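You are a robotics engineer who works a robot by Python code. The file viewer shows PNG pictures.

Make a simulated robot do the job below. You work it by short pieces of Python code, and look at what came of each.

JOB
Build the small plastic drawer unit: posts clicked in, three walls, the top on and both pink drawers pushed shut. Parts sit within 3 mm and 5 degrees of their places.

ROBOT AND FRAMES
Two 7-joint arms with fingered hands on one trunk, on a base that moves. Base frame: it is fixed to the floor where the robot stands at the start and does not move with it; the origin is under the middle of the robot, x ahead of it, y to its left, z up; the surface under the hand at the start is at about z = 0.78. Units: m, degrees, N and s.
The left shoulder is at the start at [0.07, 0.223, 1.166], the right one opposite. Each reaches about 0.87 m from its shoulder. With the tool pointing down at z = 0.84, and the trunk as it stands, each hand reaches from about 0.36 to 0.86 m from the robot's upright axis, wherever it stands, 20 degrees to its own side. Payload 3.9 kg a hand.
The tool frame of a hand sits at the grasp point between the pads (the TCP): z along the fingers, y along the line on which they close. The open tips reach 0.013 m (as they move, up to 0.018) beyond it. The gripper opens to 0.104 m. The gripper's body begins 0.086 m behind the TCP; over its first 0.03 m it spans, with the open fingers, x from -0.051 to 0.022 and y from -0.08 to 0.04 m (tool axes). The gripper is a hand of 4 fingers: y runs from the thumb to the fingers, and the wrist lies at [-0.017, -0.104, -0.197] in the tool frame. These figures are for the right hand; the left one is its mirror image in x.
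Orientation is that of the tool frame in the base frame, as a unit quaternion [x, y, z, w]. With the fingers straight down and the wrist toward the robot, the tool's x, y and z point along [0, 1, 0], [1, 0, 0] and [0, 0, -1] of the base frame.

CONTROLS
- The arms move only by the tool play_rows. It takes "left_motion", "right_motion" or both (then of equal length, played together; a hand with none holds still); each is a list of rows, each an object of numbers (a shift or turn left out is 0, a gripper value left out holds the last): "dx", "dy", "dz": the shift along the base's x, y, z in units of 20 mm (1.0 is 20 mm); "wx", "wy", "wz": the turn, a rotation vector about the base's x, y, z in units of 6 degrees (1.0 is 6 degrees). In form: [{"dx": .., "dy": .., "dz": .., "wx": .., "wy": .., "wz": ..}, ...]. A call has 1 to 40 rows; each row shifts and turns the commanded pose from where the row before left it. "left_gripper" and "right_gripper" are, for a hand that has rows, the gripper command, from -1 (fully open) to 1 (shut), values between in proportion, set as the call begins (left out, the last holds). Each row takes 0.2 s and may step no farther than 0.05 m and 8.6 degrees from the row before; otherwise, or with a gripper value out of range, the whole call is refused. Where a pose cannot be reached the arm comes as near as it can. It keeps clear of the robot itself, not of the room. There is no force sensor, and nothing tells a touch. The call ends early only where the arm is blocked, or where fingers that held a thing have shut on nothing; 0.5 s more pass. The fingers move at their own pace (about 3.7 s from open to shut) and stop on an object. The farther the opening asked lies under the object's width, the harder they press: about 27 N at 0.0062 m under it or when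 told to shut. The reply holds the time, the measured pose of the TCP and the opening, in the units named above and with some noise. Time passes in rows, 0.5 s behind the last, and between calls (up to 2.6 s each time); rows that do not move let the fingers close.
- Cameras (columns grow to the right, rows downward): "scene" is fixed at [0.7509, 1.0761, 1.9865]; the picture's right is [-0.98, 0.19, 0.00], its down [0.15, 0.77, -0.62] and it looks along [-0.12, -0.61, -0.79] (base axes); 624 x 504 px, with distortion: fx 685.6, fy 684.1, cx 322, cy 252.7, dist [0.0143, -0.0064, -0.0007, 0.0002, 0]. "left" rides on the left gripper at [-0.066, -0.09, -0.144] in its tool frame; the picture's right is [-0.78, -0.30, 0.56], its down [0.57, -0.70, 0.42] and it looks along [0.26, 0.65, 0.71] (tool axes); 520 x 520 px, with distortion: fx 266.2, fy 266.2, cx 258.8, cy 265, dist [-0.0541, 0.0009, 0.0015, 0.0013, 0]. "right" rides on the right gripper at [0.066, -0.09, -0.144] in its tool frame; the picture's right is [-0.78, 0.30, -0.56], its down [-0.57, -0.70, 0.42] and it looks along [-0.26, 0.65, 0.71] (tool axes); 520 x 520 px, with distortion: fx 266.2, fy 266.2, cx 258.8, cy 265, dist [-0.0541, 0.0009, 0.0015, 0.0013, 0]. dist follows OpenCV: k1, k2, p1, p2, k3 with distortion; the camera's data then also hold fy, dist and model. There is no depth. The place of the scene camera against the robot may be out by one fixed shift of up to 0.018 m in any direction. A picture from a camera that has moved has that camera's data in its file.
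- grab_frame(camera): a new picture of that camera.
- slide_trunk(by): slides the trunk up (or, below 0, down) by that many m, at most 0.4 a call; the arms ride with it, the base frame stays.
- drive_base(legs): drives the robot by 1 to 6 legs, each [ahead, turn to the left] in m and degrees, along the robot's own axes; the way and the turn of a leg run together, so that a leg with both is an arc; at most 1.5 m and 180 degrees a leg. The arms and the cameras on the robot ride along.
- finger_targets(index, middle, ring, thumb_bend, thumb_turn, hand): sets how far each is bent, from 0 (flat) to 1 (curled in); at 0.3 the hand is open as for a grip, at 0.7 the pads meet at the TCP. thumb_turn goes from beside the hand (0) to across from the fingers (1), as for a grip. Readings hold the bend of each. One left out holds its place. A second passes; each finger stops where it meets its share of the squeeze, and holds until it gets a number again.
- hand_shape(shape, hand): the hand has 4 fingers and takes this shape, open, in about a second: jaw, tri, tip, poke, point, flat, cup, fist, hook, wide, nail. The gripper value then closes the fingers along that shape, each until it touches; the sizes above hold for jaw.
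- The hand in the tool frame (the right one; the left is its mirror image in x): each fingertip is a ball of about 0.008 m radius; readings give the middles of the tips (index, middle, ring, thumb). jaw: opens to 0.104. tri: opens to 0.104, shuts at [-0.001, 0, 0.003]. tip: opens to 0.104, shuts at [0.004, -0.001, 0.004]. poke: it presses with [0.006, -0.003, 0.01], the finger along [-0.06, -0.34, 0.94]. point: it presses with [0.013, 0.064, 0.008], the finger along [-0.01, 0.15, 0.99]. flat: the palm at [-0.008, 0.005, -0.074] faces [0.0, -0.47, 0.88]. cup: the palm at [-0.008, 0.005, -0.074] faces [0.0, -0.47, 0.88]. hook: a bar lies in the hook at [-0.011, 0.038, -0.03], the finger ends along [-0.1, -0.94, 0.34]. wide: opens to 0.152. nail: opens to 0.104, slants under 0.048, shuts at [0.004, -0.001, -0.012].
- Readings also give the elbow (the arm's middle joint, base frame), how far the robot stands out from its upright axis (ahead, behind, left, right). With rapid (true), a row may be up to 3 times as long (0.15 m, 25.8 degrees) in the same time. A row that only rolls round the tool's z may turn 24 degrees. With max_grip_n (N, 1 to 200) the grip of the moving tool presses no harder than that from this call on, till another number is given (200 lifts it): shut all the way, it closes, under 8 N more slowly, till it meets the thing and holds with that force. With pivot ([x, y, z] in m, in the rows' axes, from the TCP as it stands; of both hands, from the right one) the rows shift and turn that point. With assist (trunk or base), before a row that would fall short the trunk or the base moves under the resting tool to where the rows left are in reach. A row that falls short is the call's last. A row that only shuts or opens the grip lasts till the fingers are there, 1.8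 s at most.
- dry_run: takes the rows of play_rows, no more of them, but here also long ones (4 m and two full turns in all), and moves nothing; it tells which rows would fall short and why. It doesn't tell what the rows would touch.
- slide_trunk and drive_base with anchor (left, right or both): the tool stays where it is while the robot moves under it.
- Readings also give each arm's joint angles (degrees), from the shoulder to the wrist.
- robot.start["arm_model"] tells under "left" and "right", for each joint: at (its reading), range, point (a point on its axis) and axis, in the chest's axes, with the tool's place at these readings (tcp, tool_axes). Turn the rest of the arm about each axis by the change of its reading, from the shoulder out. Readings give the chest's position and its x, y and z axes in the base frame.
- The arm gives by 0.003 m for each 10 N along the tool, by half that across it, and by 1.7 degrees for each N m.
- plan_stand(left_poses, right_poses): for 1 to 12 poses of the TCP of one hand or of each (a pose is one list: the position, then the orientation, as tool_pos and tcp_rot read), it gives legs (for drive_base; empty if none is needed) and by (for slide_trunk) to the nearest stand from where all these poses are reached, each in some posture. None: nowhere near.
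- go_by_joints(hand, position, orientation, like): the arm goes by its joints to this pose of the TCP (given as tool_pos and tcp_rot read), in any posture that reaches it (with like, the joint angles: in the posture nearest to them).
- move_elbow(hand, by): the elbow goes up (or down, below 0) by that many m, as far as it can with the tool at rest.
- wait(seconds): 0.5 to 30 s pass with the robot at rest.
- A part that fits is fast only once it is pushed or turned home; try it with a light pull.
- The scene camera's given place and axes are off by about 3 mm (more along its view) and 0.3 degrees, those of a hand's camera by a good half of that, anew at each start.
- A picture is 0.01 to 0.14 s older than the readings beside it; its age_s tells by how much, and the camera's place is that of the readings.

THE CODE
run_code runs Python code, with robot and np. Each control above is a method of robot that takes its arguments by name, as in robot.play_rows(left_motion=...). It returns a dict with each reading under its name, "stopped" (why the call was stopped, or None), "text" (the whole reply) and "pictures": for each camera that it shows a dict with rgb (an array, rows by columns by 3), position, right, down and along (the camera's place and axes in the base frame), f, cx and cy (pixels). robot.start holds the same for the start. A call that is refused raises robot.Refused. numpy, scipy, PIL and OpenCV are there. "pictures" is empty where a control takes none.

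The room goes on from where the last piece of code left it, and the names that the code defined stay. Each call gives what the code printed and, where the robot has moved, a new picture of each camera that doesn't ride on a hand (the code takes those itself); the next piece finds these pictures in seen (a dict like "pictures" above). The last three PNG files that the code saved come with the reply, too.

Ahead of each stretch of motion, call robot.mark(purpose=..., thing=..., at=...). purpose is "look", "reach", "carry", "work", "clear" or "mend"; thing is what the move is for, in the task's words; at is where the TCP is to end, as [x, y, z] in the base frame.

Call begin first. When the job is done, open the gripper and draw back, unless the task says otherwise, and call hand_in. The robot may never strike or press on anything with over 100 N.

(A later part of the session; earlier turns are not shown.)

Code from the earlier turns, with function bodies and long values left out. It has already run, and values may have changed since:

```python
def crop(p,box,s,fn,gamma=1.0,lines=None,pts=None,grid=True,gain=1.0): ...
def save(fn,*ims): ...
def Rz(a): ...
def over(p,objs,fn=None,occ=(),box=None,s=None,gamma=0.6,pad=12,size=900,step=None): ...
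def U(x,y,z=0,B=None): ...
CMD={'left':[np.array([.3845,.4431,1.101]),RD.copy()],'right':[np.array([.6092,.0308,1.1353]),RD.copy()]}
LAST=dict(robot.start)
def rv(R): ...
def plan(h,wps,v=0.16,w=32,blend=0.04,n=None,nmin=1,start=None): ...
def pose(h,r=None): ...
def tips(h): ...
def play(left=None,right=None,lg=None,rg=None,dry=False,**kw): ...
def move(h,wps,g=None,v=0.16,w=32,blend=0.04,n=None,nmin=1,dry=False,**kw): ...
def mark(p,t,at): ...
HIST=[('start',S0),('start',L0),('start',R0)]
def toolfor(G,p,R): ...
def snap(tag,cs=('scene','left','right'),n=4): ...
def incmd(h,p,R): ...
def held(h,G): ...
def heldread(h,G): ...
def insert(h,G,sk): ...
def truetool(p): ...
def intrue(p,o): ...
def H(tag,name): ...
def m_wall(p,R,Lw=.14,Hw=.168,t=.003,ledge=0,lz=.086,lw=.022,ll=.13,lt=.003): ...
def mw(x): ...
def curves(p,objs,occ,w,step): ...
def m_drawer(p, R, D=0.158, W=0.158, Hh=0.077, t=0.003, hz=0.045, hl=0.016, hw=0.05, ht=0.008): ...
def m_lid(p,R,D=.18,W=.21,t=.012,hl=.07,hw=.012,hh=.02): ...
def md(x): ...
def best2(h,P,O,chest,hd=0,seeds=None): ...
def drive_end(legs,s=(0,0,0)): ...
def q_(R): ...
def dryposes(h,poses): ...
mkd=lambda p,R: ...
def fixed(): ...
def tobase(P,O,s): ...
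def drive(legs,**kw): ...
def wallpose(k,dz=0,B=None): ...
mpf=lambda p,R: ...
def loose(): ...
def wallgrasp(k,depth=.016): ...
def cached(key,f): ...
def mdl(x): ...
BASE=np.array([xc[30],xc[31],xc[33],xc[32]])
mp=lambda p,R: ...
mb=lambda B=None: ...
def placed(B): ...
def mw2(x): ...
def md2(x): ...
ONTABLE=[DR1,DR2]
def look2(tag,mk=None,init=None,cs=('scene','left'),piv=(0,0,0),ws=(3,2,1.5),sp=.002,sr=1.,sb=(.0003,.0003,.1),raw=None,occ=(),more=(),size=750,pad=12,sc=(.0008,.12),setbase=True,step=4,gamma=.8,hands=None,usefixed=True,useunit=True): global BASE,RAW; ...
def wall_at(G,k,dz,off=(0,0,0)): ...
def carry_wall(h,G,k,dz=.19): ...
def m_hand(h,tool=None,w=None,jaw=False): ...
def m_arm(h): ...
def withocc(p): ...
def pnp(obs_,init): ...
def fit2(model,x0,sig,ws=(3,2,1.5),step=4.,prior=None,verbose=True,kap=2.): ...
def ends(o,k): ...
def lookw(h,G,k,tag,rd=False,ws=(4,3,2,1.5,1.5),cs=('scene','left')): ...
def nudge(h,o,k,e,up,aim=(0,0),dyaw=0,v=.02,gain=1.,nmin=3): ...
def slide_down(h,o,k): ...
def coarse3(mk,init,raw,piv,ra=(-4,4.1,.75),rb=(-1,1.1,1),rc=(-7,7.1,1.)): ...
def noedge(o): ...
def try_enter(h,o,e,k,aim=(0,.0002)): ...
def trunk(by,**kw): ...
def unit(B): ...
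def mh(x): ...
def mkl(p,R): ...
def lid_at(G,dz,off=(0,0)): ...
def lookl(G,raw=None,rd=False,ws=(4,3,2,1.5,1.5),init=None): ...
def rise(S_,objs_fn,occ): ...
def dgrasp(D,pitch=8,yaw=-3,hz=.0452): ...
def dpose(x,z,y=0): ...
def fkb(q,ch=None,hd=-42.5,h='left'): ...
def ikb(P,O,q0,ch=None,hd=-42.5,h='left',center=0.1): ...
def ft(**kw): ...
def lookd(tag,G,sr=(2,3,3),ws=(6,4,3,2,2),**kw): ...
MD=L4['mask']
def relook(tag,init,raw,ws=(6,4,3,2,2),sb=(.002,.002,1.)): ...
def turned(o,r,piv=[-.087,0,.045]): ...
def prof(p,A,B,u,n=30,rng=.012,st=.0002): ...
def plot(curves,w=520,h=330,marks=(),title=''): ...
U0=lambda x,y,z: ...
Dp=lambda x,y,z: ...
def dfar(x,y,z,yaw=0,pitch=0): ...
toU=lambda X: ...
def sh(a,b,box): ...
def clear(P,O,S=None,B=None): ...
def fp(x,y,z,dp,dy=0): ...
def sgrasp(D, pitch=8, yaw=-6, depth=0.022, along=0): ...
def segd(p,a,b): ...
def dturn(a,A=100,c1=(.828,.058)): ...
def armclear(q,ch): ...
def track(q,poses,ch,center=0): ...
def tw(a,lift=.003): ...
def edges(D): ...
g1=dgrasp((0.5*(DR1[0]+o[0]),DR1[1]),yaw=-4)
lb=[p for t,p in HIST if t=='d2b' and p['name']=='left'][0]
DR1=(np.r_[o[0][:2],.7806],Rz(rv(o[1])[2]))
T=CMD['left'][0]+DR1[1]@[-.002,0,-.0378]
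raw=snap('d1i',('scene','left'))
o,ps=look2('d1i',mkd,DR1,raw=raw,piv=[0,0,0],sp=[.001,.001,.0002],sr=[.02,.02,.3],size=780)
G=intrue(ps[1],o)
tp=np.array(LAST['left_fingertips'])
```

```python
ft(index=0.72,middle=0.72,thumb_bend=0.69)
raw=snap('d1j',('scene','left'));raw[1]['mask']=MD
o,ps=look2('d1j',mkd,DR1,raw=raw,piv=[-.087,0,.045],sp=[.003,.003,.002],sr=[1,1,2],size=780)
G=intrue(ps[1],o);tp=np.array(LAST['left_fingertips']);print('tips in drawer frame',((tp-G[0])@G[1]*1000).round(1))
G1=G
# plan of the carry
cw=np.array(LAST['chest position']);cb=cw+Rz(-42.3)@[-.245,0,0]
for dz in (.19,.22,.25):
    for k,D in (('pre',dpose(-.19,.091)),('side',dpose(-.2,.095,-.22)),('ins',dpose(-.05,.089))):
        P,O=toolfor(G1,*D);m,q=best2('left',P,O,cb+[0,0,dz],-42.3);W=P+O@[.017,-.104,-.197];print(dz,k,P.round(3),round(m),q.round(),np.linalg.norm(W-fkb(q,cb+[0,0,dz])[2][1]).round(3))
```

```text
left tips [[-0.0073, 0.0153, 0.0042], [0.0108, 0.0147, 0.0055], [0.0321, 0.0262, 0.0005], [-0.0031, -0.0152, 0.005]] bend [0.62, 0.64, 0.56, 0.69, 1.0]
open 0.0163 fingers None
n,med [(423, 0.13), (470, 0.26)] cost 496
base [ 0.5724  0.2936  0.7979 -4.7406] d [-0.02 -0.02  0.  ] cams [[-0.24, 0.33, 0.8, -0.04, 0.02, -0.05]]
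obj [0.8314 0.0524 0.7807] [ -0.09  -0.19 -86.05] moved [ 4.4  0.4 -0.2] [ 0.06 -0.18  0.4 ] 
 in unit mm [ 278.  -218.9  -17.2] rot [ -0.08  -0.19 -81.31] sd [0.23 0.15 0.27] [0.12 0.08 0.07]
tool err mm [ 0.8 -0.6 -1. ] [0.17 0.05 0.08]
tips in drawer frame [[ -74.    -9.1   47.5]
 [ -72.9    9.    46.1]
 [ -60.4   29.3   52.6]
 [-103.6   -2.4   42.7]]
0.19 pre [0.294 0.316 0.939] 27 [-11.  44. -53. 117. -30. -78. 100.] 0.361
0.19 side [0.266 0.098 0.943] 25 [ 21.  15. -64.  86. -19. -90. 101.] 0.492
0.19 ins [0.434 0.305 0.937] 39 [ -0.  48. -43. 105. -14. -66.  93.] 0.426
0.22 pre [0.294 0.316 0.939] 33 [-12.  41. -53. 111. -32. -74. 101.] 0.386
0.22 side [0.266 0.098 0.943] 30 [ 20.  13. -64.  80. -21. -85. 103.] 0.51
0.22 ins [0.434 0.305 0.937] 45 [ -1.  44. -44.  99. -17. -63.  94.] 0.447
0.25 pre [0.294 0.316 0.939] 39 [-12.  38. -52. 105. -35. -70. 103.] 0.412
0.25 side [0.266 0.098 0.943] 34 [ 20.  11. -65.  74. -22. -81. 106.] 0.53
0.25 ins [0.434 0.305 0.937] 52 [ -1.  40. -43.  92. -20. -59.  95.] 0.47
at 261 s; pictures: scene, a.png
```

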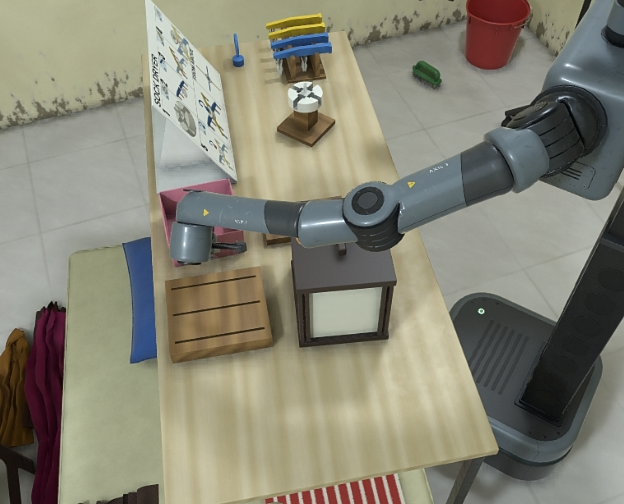

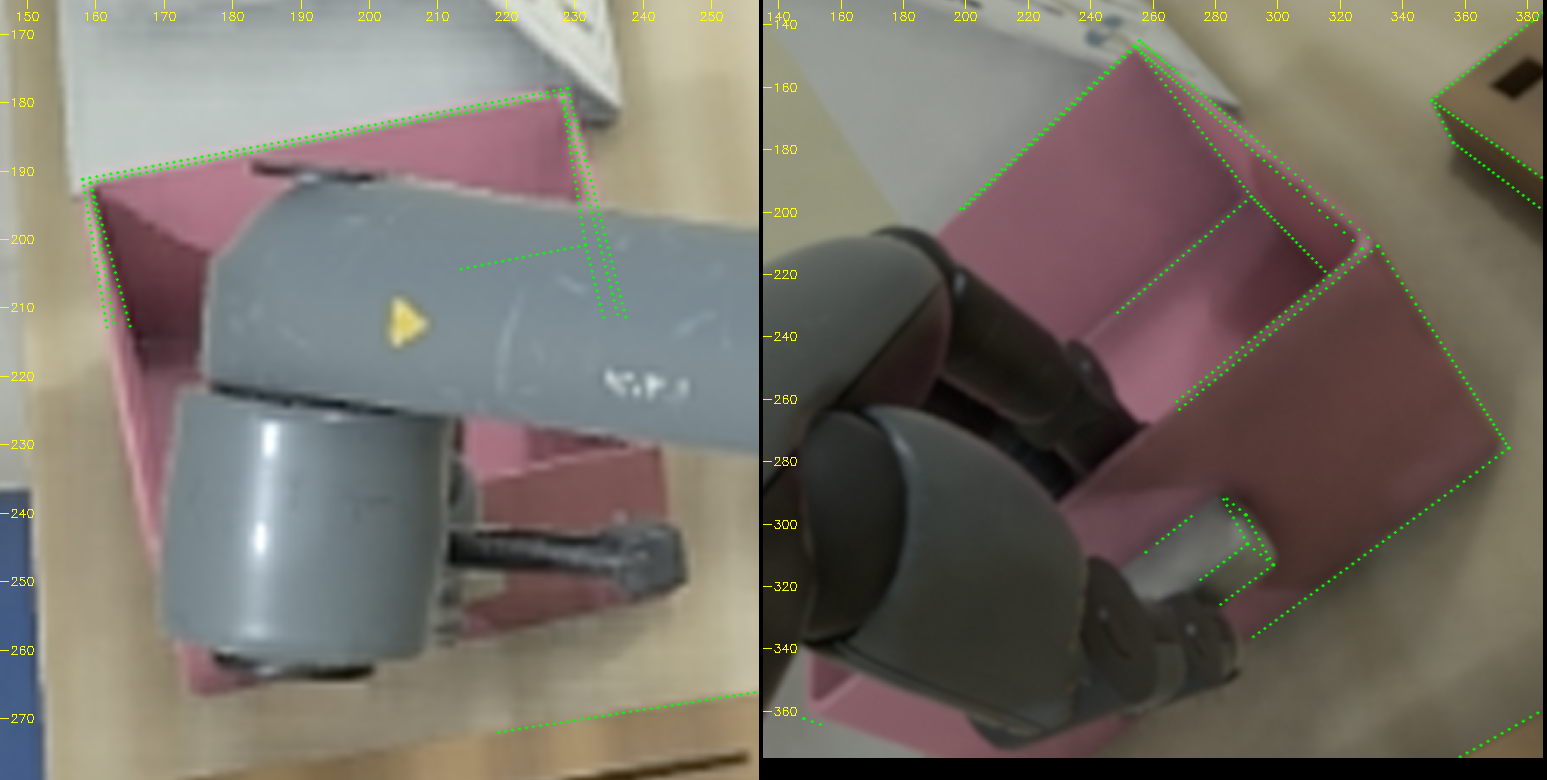

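```python
ONTABLE[:]=[]
mark('carry','pink drawer',toolfor(G1,*dpose(-.05,.089))[0])
move('left',[CMD['left'][0]+[-.012,.004,.05]],v=.08);tips('left')
raw=snap('d1k',('scene','left'));raw[1]['mask']=MD
init=coarse3(mkd,held('left',G1),raw,[-.087,0,.045],ra=(0,.1,1),rb=(-1,4.1,1),rc=(-4,7,1.))
o,ps,Gt=relook('d1k',init,raw,sb=(.0003,.0003,.1))
G1=Gt
DZ=.21;cb2=cb+[0,0,DZ];dlt=cb2-cw;st=(CMD['left'][0]+dlt,CMD['left'][1])
def dpy(x,y,z,yaw): return U(x,y,z),Rz(BASE[3]+yaw)
wps=[toolfor(G1,*dpy(-.07,-.045,.24,-36)),toolfor(G1,*dpy(-.2,-.012,.235,0)),toolfor(G1,*dpy(-.2,-.004,.11,2.5)),toolfor(G1,*dpy(-.186,-.002,.092,2.5))]
pl=plan('left',wps,v=.13,w=30,blend=.04,start=st);qs=track(LAST['left_joint angles'],pl,cb2)
gx=np.linspace(-.08,.08,17);DS=np.array([[x,y,z,0] for z in (0,.038,.0765) for x in gx for y in gx if z==0 or max(abs(x),abs(y))>.079])
for (P,O),q in zip(pl,qs):
    W=P+O@[.017,-.104,-.197];D=(P+O@G1[0],O@G1[1])
    print((toU(D[0])*1000).round(),q.round(),np.linalg.norm(W-fkb(q,cb2)[2][1]).round(3),min(clear(*D,S=DS).values()))
```

```text
left t 262.6 pos [0.8136 0.1457 0.8794] err mm [ 1.7 -0.3 -1.7] deg [0.2  0.06 0.13] open 0.0165 q [44.7, 68.8, -50.4, 60.3, 125.8, -54.4, -68.2] stop None
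left tips [[-0.0069, 0.0171, 0.0055], [0.0096, 0.0149, 0.0054], [0.0321, 0.0262, 0.0005], [-0.0043, -0.0141, 0.0047]] bend [0.62, 0.64, 0.56, 0.69, 0.99]
coarse [(377, [0.0, 2.0, 4.0]), (358, [0.0, 1.0, 4.0]), (353, [0.0, 2.0, 3.0])]
n,med [(432, 0.13), (482, 0.25)] cost 439
base [ 0.5724  0.2936  0.7979 -4.746 ] d [ 0.05  0.06 -0.01] cams [[0.3, 0.06, 0.79, -0.14, -0.09, -0.09]]
obj [0.8246 0.0573 0.8273] [  0.48   1.08 -82.11] moved [ 1.4  0.3 -2.5] [-0.46 -0.6   0.  ] 
 in unit mm [ 270.8 -214.7   29.4] rot [  0.43   1.09 -77.37] sd [0.19 0.1  0.23] [0.11 0.08 0.06]
tool err mm [ 1.1 -0.5 -1.3] [0.15 0.03 0.26]
tips in drawer frame [[-73.4, -9.1, 48.0], [-73.1, 7.5, 47.9], [-59.4, 28.2, 54.6], [-103.6, -1.9, 44.0]]
corners in unit [[366.4, -275.2, 27.5], [210.3, -310.2, 28.4], [331.4, -119.1, 30.4], [175.3, -154.1, 31.3], [367.1, -276.5, 104.0], [211.0, -311.5, 104.9]]
[ 71. -65. 241.] [ 43.  71. -51.  65. 126. -51. -66.] 0.591 33
[ 58. -65. 241.] [ 40.  77. -53.  76. 126. -43. -59.] 0.565 33
[ 41. -64. 241.] [ 38.  83. -56.  88. 122. -32. -48.] 0.531 32
[ 24. -62. 241.] [ 40.  89. -64.  99. 113. -21. -32.] 0.497 32
[  6. -60. 240.] [ 44.  93. -77. 109.  83. -10.   3.] 0.463 32
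[-12. -57. 240.] [ 25.  94. -62. 113.  42. -11.  42.] 0.433 31
[-30. -54. 240.] [ 10.  92. -48. 117.  24. -17.  59.] 0.405 31
[-49. -50. 240.] [  1.  90. -40. 122.  14. -24.  69.] 0.378 31
[-68. -46. 240.] [ -4.  88. -37. 127.   8. -33.  76.] 0.352 31
[-87. -41. 239.] [ -7.  84. -36. 131.   3. -42.  81.] 0.328 30
[-106.  -36.  238.] [ -7.  80. -38. 135.  -1. -52.  84.] 0.307 29
[-126.  -31.  238.] [ -7.  75. -40. 137.  -5. -62.  87.] 0.29 33
[-147.  -26.  237.] [ -6.  69. -44. 139. -10. -72.  89.] 0.277 50
[-168.  -20.  236.] [ -5.  63. -49. 140. -15. -82.  91.] 0.269 49
[-185.  -13.  229.] [ -4.  57. -53. 139. -19. -90.  94.] 0.271 44
[-198.  -10.  212.] [ -4.  53. -56. 136. -23. -92.  96.] 0.281 37
[-200.   -9.  187.] [ -5.  52. -58. 132. -24. -90.  99.] 0.299 29
[-200.   -7.  163.] [ -5.  51. -59. 128. -26. -87. 101.] 0.317 29
[-200.   -6.  138.] [ -5.  50. -60. 123. -27. -85. 103.] 0.337 27
[-198.   -4.  113.] [ -5.  48. -61. 118. -28. -82. 106.] 0.358 24
[-190.   -3.   97.] [ -4.  48. -61. 115. -28. -80. 107.] 0.373 16
[-186.   -2.   92.] [ -4.  48. -61. 114. -28. -79. 107.] 0.378 13
at 263 s; pictures: scene, a.png
```

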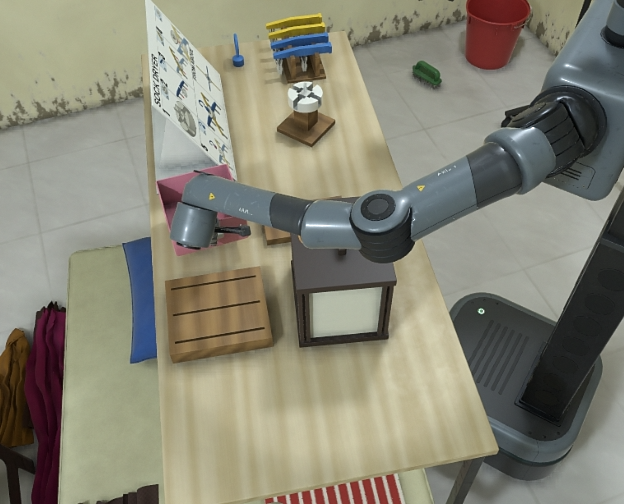

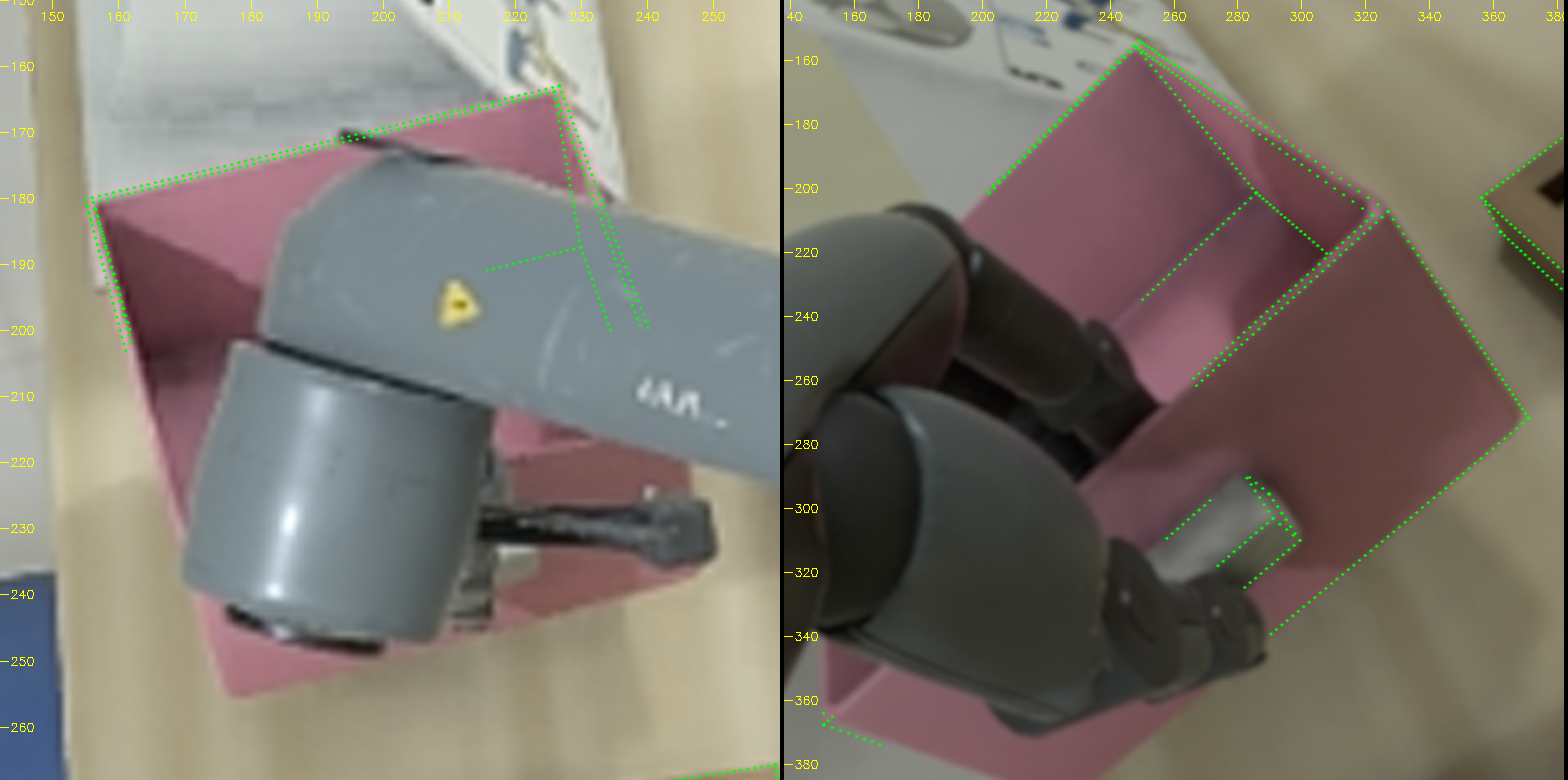

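```python
def carry(st,cb2,pr=True):
    wps=[toolfor(G1,*dpy(-.06,-.14,.232,-30)),toolfor(G1,*dpy(-.19,-.19,.21,0)),toolfor(G1,*dpy(-.205,-.09,.12,2.5)),toolfor(G1,*dpy(-.2,-.015,.094,2.5)),toolfor(G1,*dpy(-.186,-.003,.092,2.5))]
    pl=plan('left',wps,v=.13,w=28,blend=.04,start=st);qs=track(LAST['left_joint angles'],pl,cb2);cl=[]
    for (P,O),q in zip(pl,qs):
        W=P+O@[.017,-.104,-.197];D=(P+O@G1[0],O@G1[1]);cl.append(min(clear(*D,S=DS).values()))
        if pr: print((toU(D[0])*1000).round(),q.round(),np.linalg.norm(W-fkb(q,cb2)[2][1]).round(3),cl[-1])
    return pl,min(cl)
pl,c=carry(st,cb2)
```

```text
[ 72. -68. 241.] [ 43.  71. -51.  65. 126. -51. -66.] 0.592 33
[ 61. -76. 240.] [ 41.  75. -53.  75. 124. -43. -57.] 0.569 32
[ 48. -86. 239.] [ 42.  80. -59.  86. 119. -31. -44.] 0.538 31
[ 33. -96. 238.] [ 45.  84. -69.  97. 105. -21. -23.] 0.508 30
[  19. -105.  237.] [ 48.  86. -78. 104.  70. -12.  16.] 0.48 28
[   4. -113.  236.] [ 35.  84. -67. 108.  42. -18.  42.] 0.455 27
[ -12. -121.  235.] [ 28.  81. -59. 112.  29. -26.  56.] 0.432 26
[ -28. -128.  234.] [ 23.  77. -55. 115.  20. -35.  64.] 0.413 25
[ -44. -134.  233.] [ 22.  73. -54. 118.  14. -44.  71.] 0.396 30
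[ -61. -141.  231.] [ 21.  68. -54. 120.   9. -53.  76.] 0.384 41
[ -79. -149.  228.] [ 22.  63. -56. 121.   5. -62.  80.] 0.376 41
[ -97. -156.  225.] [ 22.  57. -58. 121.   2. -70.  83.] 0.373 38
[-116. -164.  222.] [ 23.  52. -60. 120.  -1. -78.  86.] 0.375 35
[-135. -171.  219.] [ 25.  46. -62. 118.  -4. -85.  90.] 0.38 32
[-155. -178.  215.] [ 26.  39. -64. 116.  -6. -92.  93.] 0.388 29
[-176. -181.  209.] [ 26.  33. -66. 112.  -8. -98.  97.] 0.4 23
[-191. -171.  194.] [  25.   31.  -68.  111.  -11. -100.  100.] 0.404 23
[-196. -153.  176.] [ 22.  33. -69. 111. -13. -98. 102.] 0.401 26
[-198. -134.  159.] [ 20.  35. -70. 112. -14. -97. 104.] 0.398 31
[-201. -114.  142.] [ 17.  37. -71. 112. -16. -95. 107.] 0.396 32
[-203.  -93.  127.] [ 15.  40. -72. 112. -18. -93. 109.] 0.394 33
[-203.  -71.  114.] [ 12.  43. -73. 113. -19. -90. 111.] 0.389 32
[-202.  -47.  105.] [ 10.  46. -73. 114. -21. -88. 113.] 0.383 30
[-199.  -23.   97.] [  8.  50. -73. 115. -22. -85. 115.] 0.378 26
[-191.   -7.   93.] [  7.  53. -73. 115. -22. -83. 116.] 0.377 17
[-186.   -3.   92.] [  7.  54. -72. 115. -22. -82. 116.] 0.377 13
at 263 s; pictures: none, as the robot has not moved
```

```python
trunk(DZ);tips('left')
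raw=snap('d1l',('scene','left'));raw[1]['mask']=MD
o,ps,Gt=relook('d1l',heldread('left',G1),raw,sb=(.0003,.0003,.1))
dG=rv(Gt[1]@G1[1].T);print('grip change',dG,(Gt[0]-G1[0])*1000)
assert np.abs(dG).max()<3 and toU(o[0])[2]>.232
drive([[-.245,0]]);tips('left')
CMD['left'][0]=0.5*(CMD['left'][0]+pose('left')[0])
G1=Gt
pl,c=carry(tuple(CMD['left']),np.array(LAST['chest position']),False);print(c)
r=play(left=pl,dry=True);assert 'every row is in reach' in r['text']
raw=snap('d1m',('scene','left'));raw[1]['mask']=MD
o,ps,Gt=relook('d1m',heldread('left',G1),raw,sb=(.0003,.0003,.1))
dG=rv(Gt[1]@G1[1].T);print('grip change',dG,(Gt[0]-G1[0])*1000)
```

```text
chest [0.0509, 0.2466, 1.4356] [-0.889, 0.051] None
left t 265.7 pos [0.8132 0.1451 1.089 ] err mm [ 1.3 -0.9 -2.1] deg [0.2  0.06 0.13] open 0.0166 q [45.0, 68.8, -51.0, 60.1, 126.4, -54.2, -68.5] stop None
left tips [[-0.0069, 0.0171, 0.0055], [0.0096, 0.0149, 0.0054], [0.0321, 0.0262, 0.0005], [-0.0043, -0.0141, 0.0047]] bend [0.61, 0.64, 0.56, 0.69, 0.99]
n,med [(505, 0.13), (382, 0.37)] cost 468
base [ 0.5724  0.2936  0.7979 -4.7638] d [-0.05 -0.   -0.02] cams [[1.34, -1.05, 1.6, -0.14, -0.03, 0.09]]
obj [0.8234 0.0563 1.0358] [  0.54   1.43 -81.99] moved [ 0.6 -1.5 -0.3] [-0.16  0.22  0.25] 
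 in unit mm [ 269.8 -215.6  237.9] rot [  0.48   1.44 -77.22] sd [0.35 0.27 0.31] [0.12 0.08 0.07]
tool err mm [-0.1 -1.8 -2.2] [ 0.25 -0.09  0.11]
tips in drawer frame [[-73.3, -9.2, 48.2], [-72.9, 7.4, 48.2], [-59.2, 28.0, 55.1], [-103.5, -1.8, 44.2]]
corners in unit [[365.5, -275.9, 235.4], [209.5, -311.3, 236.7], [330.2, -119.9, 239.0], [174.2, -155.3, 240.4], [366.6, -277.5, 311.8], [210.5, -312.9, 313.2]]
grip change [ 0.1449 -0.2878 -0.3199] [ 0.1533 -0.3619  0.4737]
base [-0.1316, 0.4094, -42.7] chest [-0.1309  0.4114  1.4365] dh -0.02 None
left t 268.0 pos [0.6331 0.3108 1.0914] err mm [3.1 0.2 0.3] deg [ 0.2  -0.06  0.15] open 0.0166 q [45.0, 68.8, -51.0, 60.2, 126.4, -54.2, -68.5] stop None
right t 268.0 pos [ 0.0737 -0.0449  1.3596] err mm [-1.1  2.4 -0.8] deg [ 0.06 -0.06 -0.34] open 0.0455 q [69.2, 105.3, -52.3, 124.8, -81.2, 58.8, -156.5] stop None
left tips [[-0.0069, 0.0171, 0.0055], [0.0096, 0.0149, 0.0054], [0.0321, 0.0262, 0.0005], [-0.0043, -0.0141, 0.0047]] bend [0.61, 0.64, 0.56, 0.69, 0.99]
13
26 every row is in reach
left fingertips at the last pose, as now bent (base frame): [[0.315, 0.297, 0.937], [0.316, 0.316, 0.937], [0.331, 0.335, 0.944], [0.286, 0.307, 0.933]]
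n,med [(504, 0.13), (578, 0.37)] cost 485
base [ 0.5724  0.2936  0.7979 -4.755 ] d [-0.    0.02  0.01] cams [[-0.25, 0.12, 0.63, 0.04, -0.07, -0.15]]
obj [0.6439 0.2228 1.0395] [  0.36   1.32 -82.  ] moved [-0.1 -0.8  0.9] [-0.03 -0.14 -0.04] 
 in unit mm [ 77.1 -64.7 241.6] rot [  0.3    1.32 -77.24] sd [0.21 0.15 0.22] [0.09 0.05 0.06]
tool err mm [ 1.  -0.7  0.1] [-0.01  0.07  0.19]
tips in drawer frame [[-72.5, -9.1, 47.3], [-72.1, 7.6, 47.2], [-58.4, 28.1, 54.1], [-102.6, -1.8, 43.2]]
corners in unit [[172.8, -125.1, 239.3], [16.8, -160.4, 240.8], [137.5, 31.0, 242.4], [-18.5, -4.4, 243.9], [173.9, -126.4, 315.7], [17.8, -161.7, 317.3]]
grip change [0.072  0.1045 0.0913] [-0.2512 -0.7067 -0.9908]
at 268 s; pictures: scene, a.png
```

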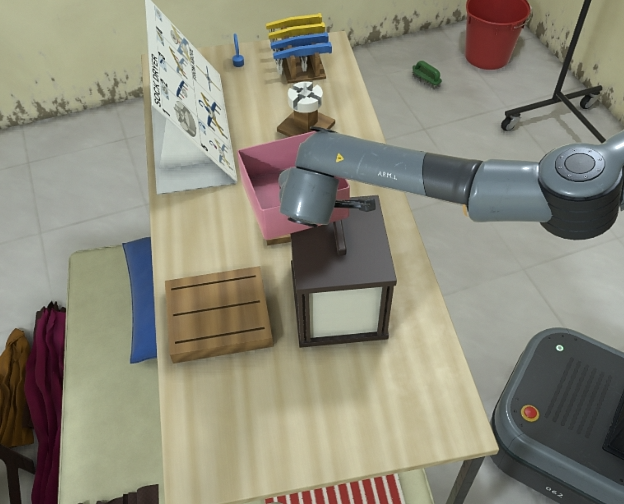

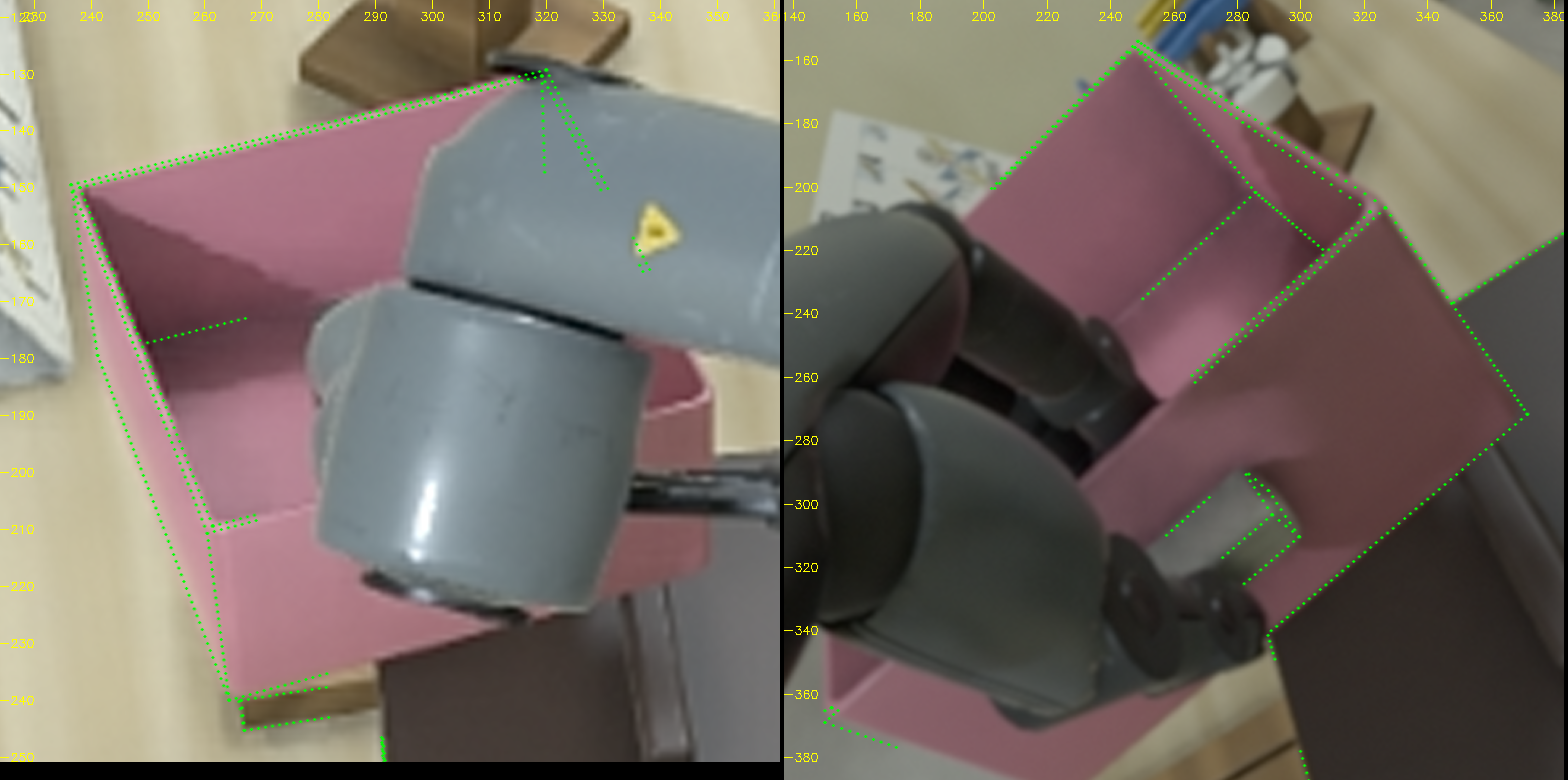

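```python
wps=[toolfor(G1,*dpy(-.06,-.14,.234,-30)),toolfor(G1,*dpy(-.19,-.19,.213,0)),toolfor(G1,*dpy(-.205,-.09,.12,2.3)),toolfor(G1,*dpy(-.2,-.015,.093,2.3)),toolfor(G1,*dpy(-.183,-.003,.0905,2.3))]
move('left',wps,v=.13,w=28,blend=.04);tips('left')
raw=snap('d1n',('scene','left'),n=8);raw[1]['mask']=MD
o,ps,Gt=relook('d1n',heldread('left',G1),raw,sb=(.0003,.0003,.1))
dG=rv(Gt[1]@G1[1].T);print('grip change',dG,(Gt[0]-G1[0])*1000)
save('b.png',crop(ps[1],(90,80,390,330),2.6,None,gamma=.6,gain=1.5),over(ps[1],unit(BASE)+[mkd(*o)],box=(90,80,390,330),s=2.6,gamma=.5))
save('c.png',crop(ps[0],(370,200,500,330),6,None,gamma=.7),over(ps[0],unit(BASE)+[mkd(*o)],box=(370,200,500,330),s=6))
```

```text
left t 273.6 pos [0.3002 0.3083 0.9391] err mm [ 0.1 -1.7 -0.4] deg [-0.29  0.19  0.26] open 0.0166 q [5.5, 53.4, -71.0, 114.6, -22.9, -81.1, 114.9] stop None
left tips [[-0.0069, 0.0171, 0.0055], [0.0096, 0.0149, 0.0054], [0.0321, 0.0262, 0.0005], [-0.0043, -0.0141, 0.0047]] bend [0.61, 0.64, 0.56, 0.69, 0.99]
n,med [(630, 0.13), (406, 0.25)] cost 595
base [ 0.5724  0.2937  0.7979 -4.7785] d [ 0.04  0.04 -0.02] cams [[0.23, -0.23, 0.98, -0.03, 0.1, -0.26]]
obj [0.3898 0.3048 0.887 ] [-0.27  0.34 -1.32] moved [ 0.2 -0.8 -0.5] [0.01 0.15 0.88] 
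 in unit mm [-182.9   -4.1   89.1] rot [-0.29  0.33  3.46] sd [0.17 0.2  0.19] [0.09 0.05 0.07]
tool err mm [ 0.8 -1.3 -1.4] [-0.4   0.2   0.27]
tips in drawer frame [[-73.0, -8.3, 47.8], [-72.3, 8.4, 47.8], [-58.3, 28.7, 54.7], [-103.0, -0.5, 43.7]]
corners in unit [[-107.9, 80.6, 88.2], [-98.2, -79.1, 89.0], [-267.6, 70.9, 89.1], [-257.9, -88.8, 89.9], [-107.4, 81.0, 164.7], [-97.8, -78.7, 165.5]]
grip change [ 0.1751  0.241  -0.8332] [ 0.1684 -0.6096 -0.2859]
at 274 s; pictures: scene, a.png, b.png, c.png
```

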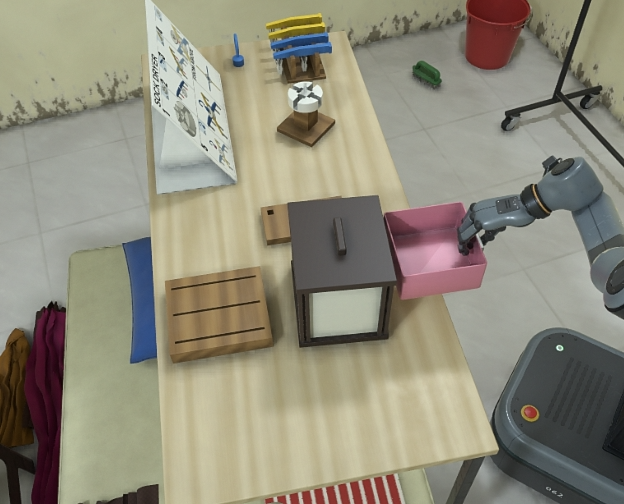

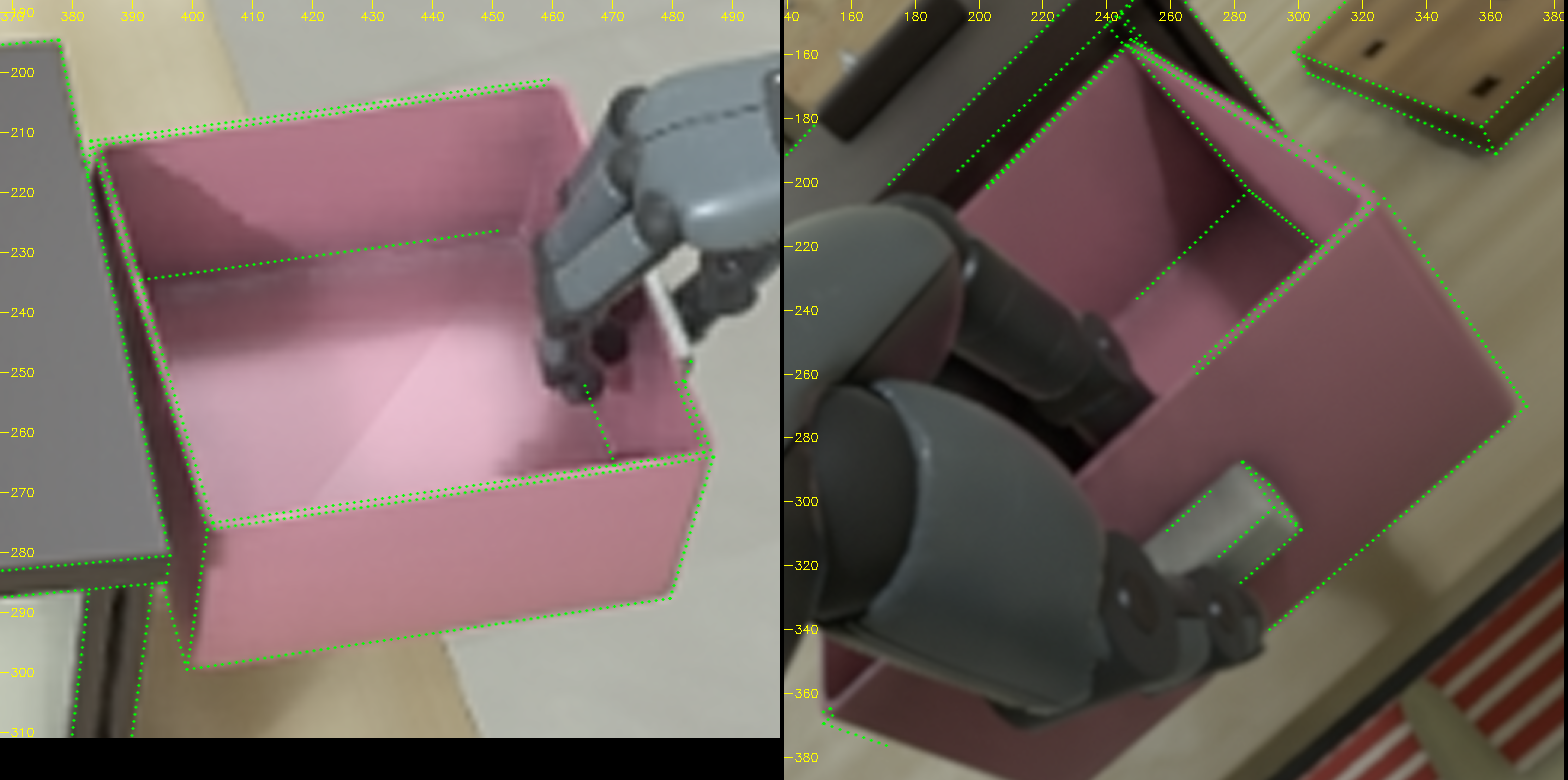

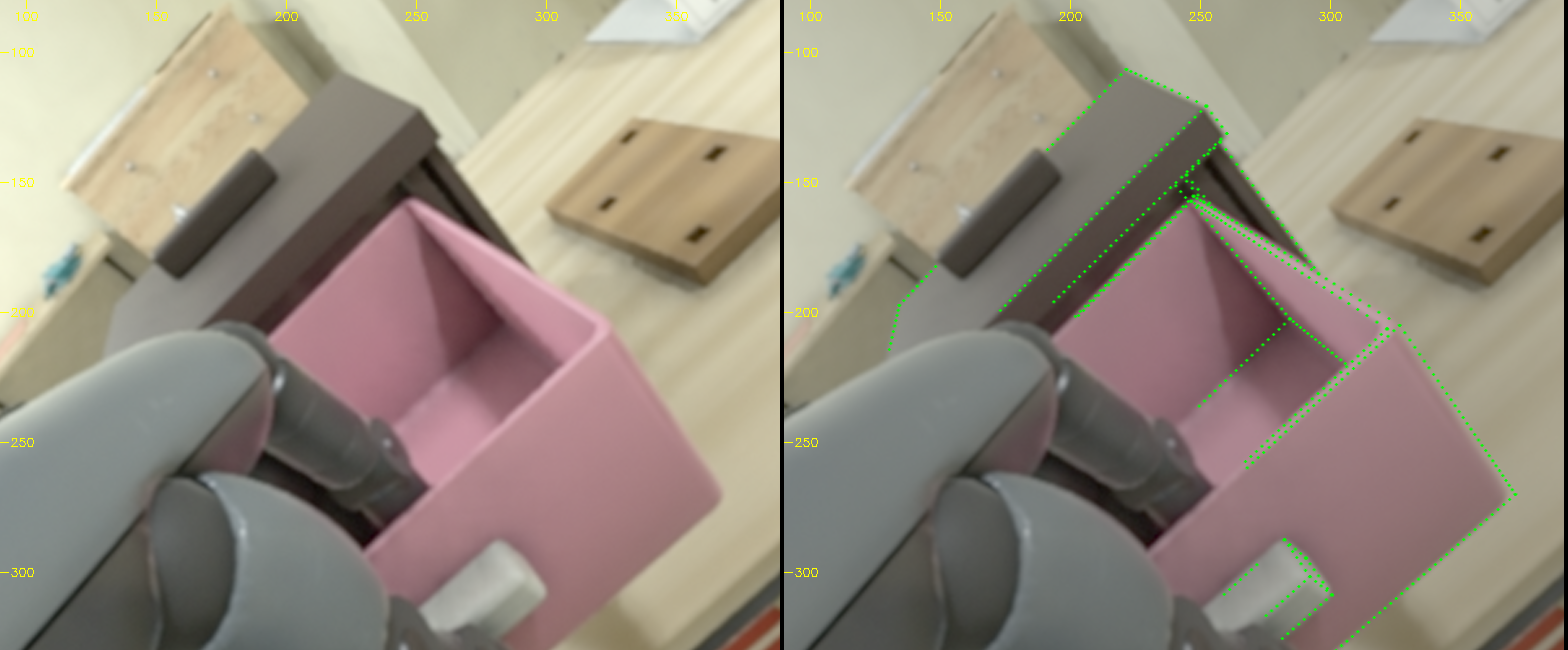

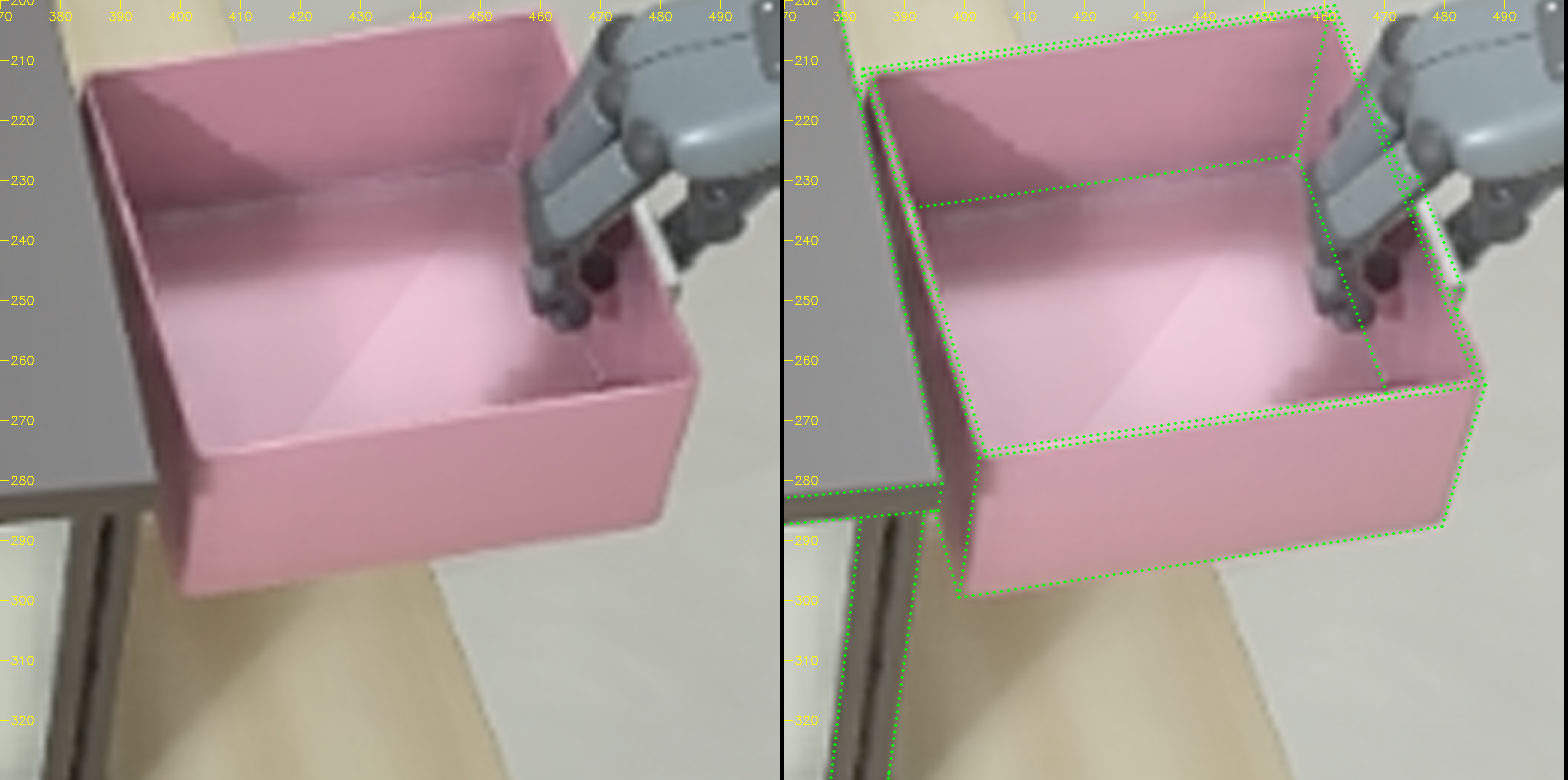

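```python
G1=incmd('left',*o)
move('left',[toolfor(G1,*dfar(-.0875,.001,.0899,3.3)),toolfor(G1,*dfar(-.0865,-.0024,.0899,2.4)),toolfor(G1,*dfar(-.080,-.0024,.090,1.6)),toolfor(G1,*dfar(-.074,-.0012,.0902,0.3))],v=.018,w=5,blend=.001)
tips('left')
raw=snap('d1o',('scene','left'),n=8);raw[1]['mask']=MD
init=coarse3(mkd,held('left',G1),raw,[-.087,0,.045],ra=(0,.1,1),rb=(0,.1,1),rc=(-6,6,.75))
o,ps,Gt=relook('d1o',init,raw,sb=(.001,.001,.4))
save('b.png',crop(ps[1],(190,120,330,230),5.5,None,gamma=.6,gain=1.5),over(ps[1],unit(BASE)+[mkd(*o)],box=(190,120,330,230),s=5.5,gamma=.5))
```

```text
left t 276.4 pos [0.3301 0.3141 0.9389] err mm [ 1.  -0.6 -1.2] deg [0.03 0.31 0.1 ] open 0.0166 q [6.2, 57.4, -69.3, 114.0, -21.3, -75.1, 112.9] stop None
left tips [[-0.0069, 0.0171, 0.0055], [0.0096, 0.0149, 0.0054], [0.0321, 0.0262, 0.0005], [-0.0045, -0.015, 0.0055]] bend [0.62, 0.65, 0.56, 0.69, 0.99]
coarse [(351, [0.0, 0.0, 0.0]), (347, [0.0, 0.0, -0.8]), (339, [0.0, 0.0, -1.5])]
n,med [(574, 0.13), (394, 0.25)] cost 532
base [ 0.5725  0.2936  0.7979 -4.7047] d [ 0.06 -0.06  0.07] cams [[0.85, -0.31, 0.68, -0.04, -0.03, -0.13]]
obj [0.4185 0.3046 0.8883] [ 0.33 -0.1  -5.14] moved [-0.4  0.4  0. ] [ 0.34 -0.09 -0.67] 
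 in unit mm [-154.4   -1.7   90.4] rot [ 0.34 -0.09 -0.44] sd [0.25 0.21 0.18] [0.09 0.07 0.07]
tool err mm [ 0.7 -1.1 -1.1] [-0.09  0.2   0.19]
tips in drawer frame [[-72.6, -8.3, 48.0], [-72.1, 8.4, 47.9], [-58.3, 28.9, 54.8], [-103.5, -0.8, 43.0]]
corners in unit [[-73.8, 77.7, 91.0], [-75.0, -82.3, 90.0], [-233.8, 78.9, 90.7], [-235.0, -81.1, 89.8], [-73.9, 77.2, 167.5], [-75.1, -82.8, 166.5]]
at 276 s; pictures: scene, a.png, b.png
```

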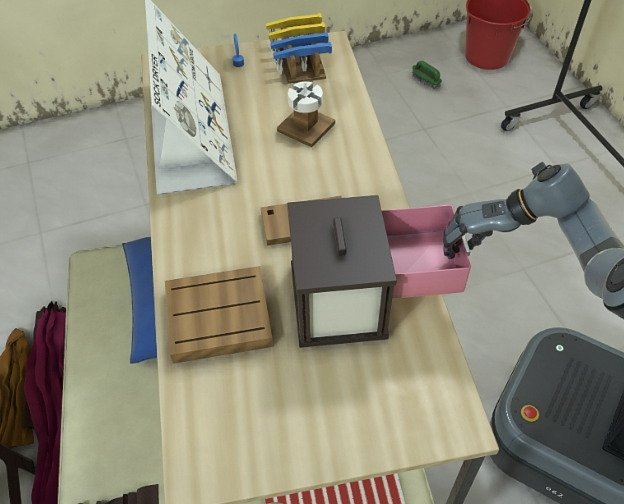

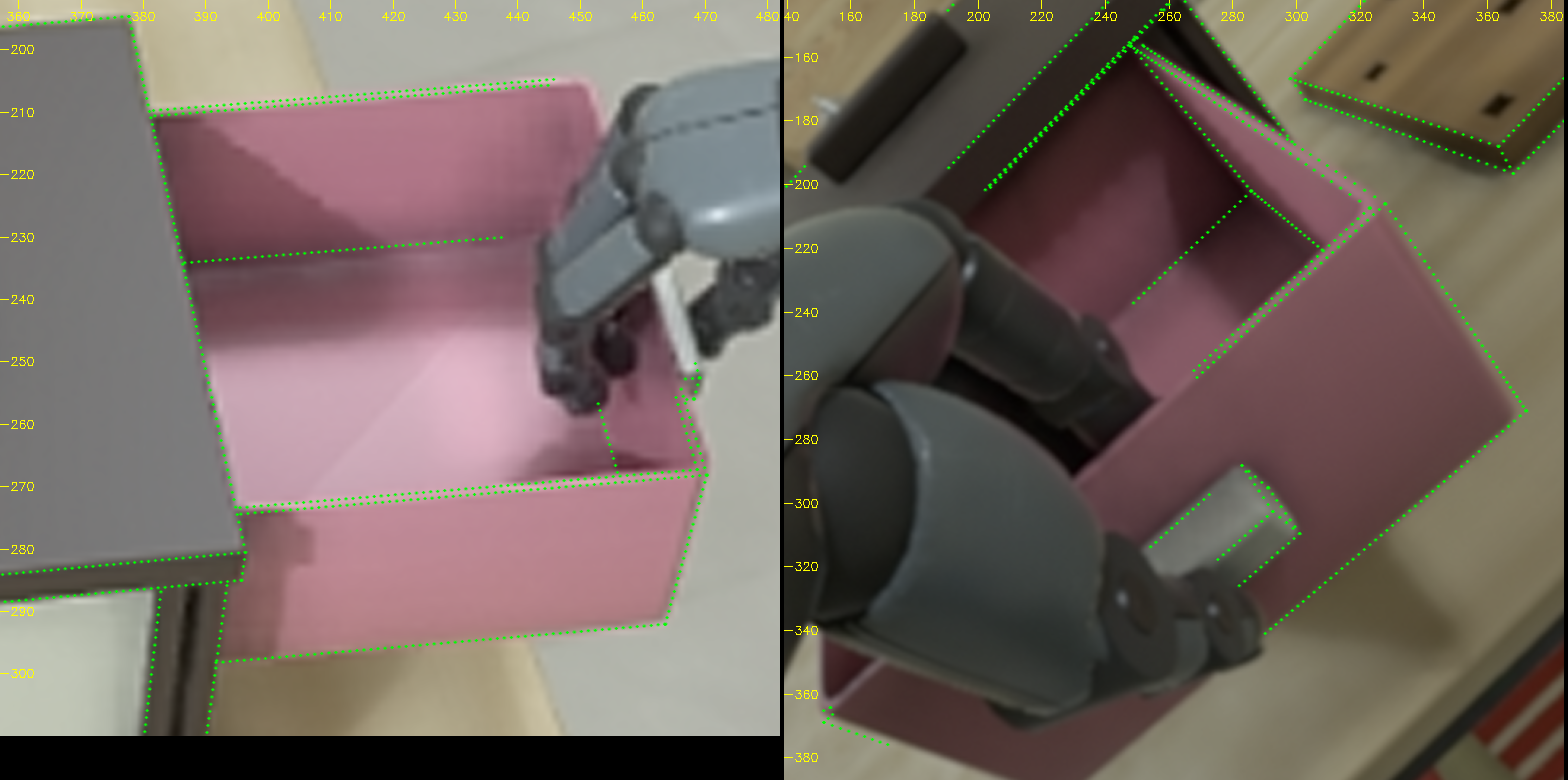

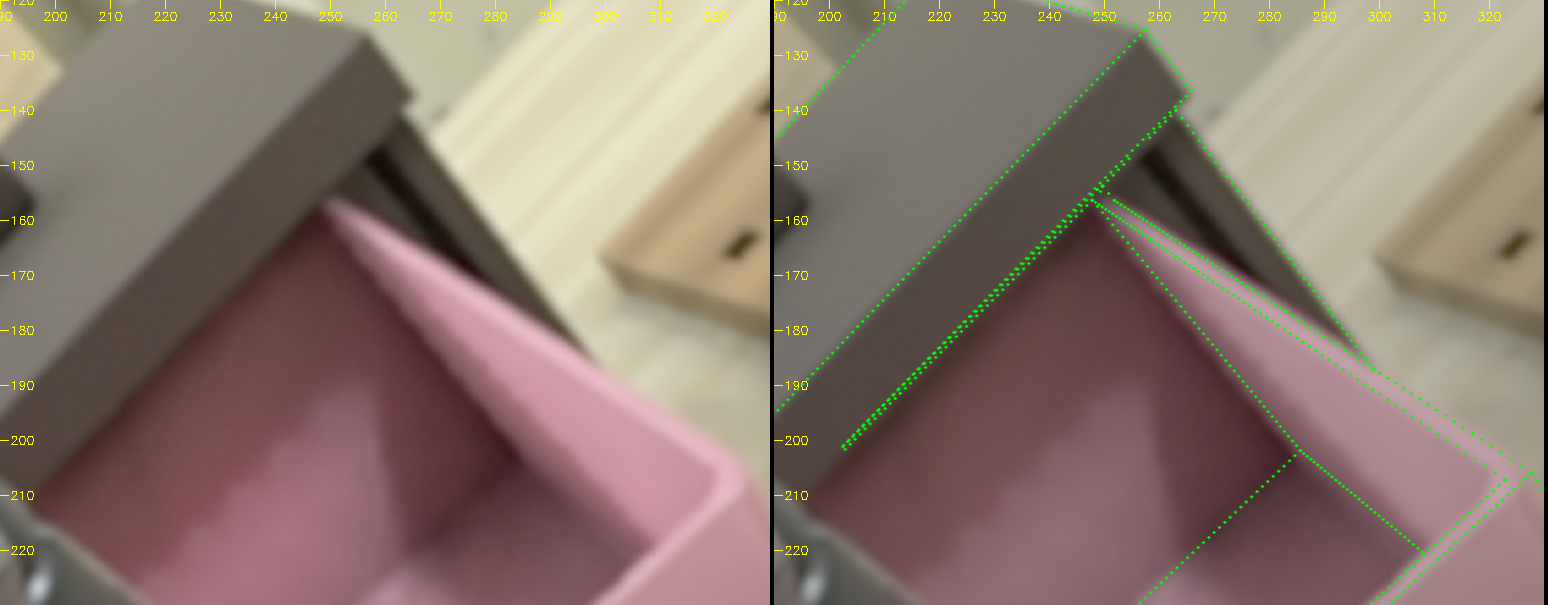

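```python
G1=incmd('left',*o)
move('left',[toolfor(G1,*dfar(-.057,-.0014,.0903,-.1))],v=.025,w=5)
tips('left')
raw=snap('d1p',('scene','left'),n=8);raw[1]['mask']=MD
o,ps,Gt=relook('d1p',held('left',G1),raw,sb=(.002,.002,.6))
P,O=truetool(ps[1])
a=crop(ps[0],(380,195,490,285),8,None,gamma=.7)
save('b.png',a,crop(ps[1],(150,180,270,300),5.9,None,gamma=.6,gain=1.4))
```

```text
left t 278.0 pos [0.3468 0.3121 0.9395] err mm [ 0.3 -1.4 -0.7] deg [-0.25  0.2   0.13] open 0.0166 q [7.7, 58.4, -69.2, 112.6, -19.8, -72.9, 113.8] stop None
left tips [[-0.0071, 0.0161, 0.0052], [0.0096, 0.0149, 0.0054], [0.0321, 0.0262, 0.0005], [-0.0031, -0.0152, 0.0052]] bend [0.62, 0.64, 0.56, 0.69, 1.0]
n,med [(568, 0.25), (390, 0.25)] cost 638
base [ 0.5774  0.2887  0.7979 -1.2679] d [ 4.9  -4.95  3.44] cams [[1.21, 0.84, 0.28, 0.01, 0.08, -0.17]]
obj [0.4334 0.298  0.888 ] [-0.18 -0.16 -8.82] moved [-1.8  0.4 -0.5] [-0.17 -0.17 -4.01] 
 in unit mm [-144.1    6.1   90. ] rot [-0.18 -0.16 -7.55] sd [0.25 0.21 0.18] [0.1  0.07 0.07]
tool err mm [-0.9 -1.1 -1.6] [-0.31  0.17  0.11]
tips in drawer frame [[-72.8, -7.9, 48.2], [-72.4, 8.9, 47.9], [-60.0, 30.3, 54.7], [-103.2, -1.0, 43.3]]
corners in unit [[-54.3, 74.9, 90.0], [-75.3, -83.7, 90.5], [-212.9, 95.9, 89.6], [-233.9, -62.7, 90.0], [-54.5, 75.2, 166.5], [-75.5, -83.5, 167.0]]
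at 278 s; pictures: scene, a.png, b.png
```

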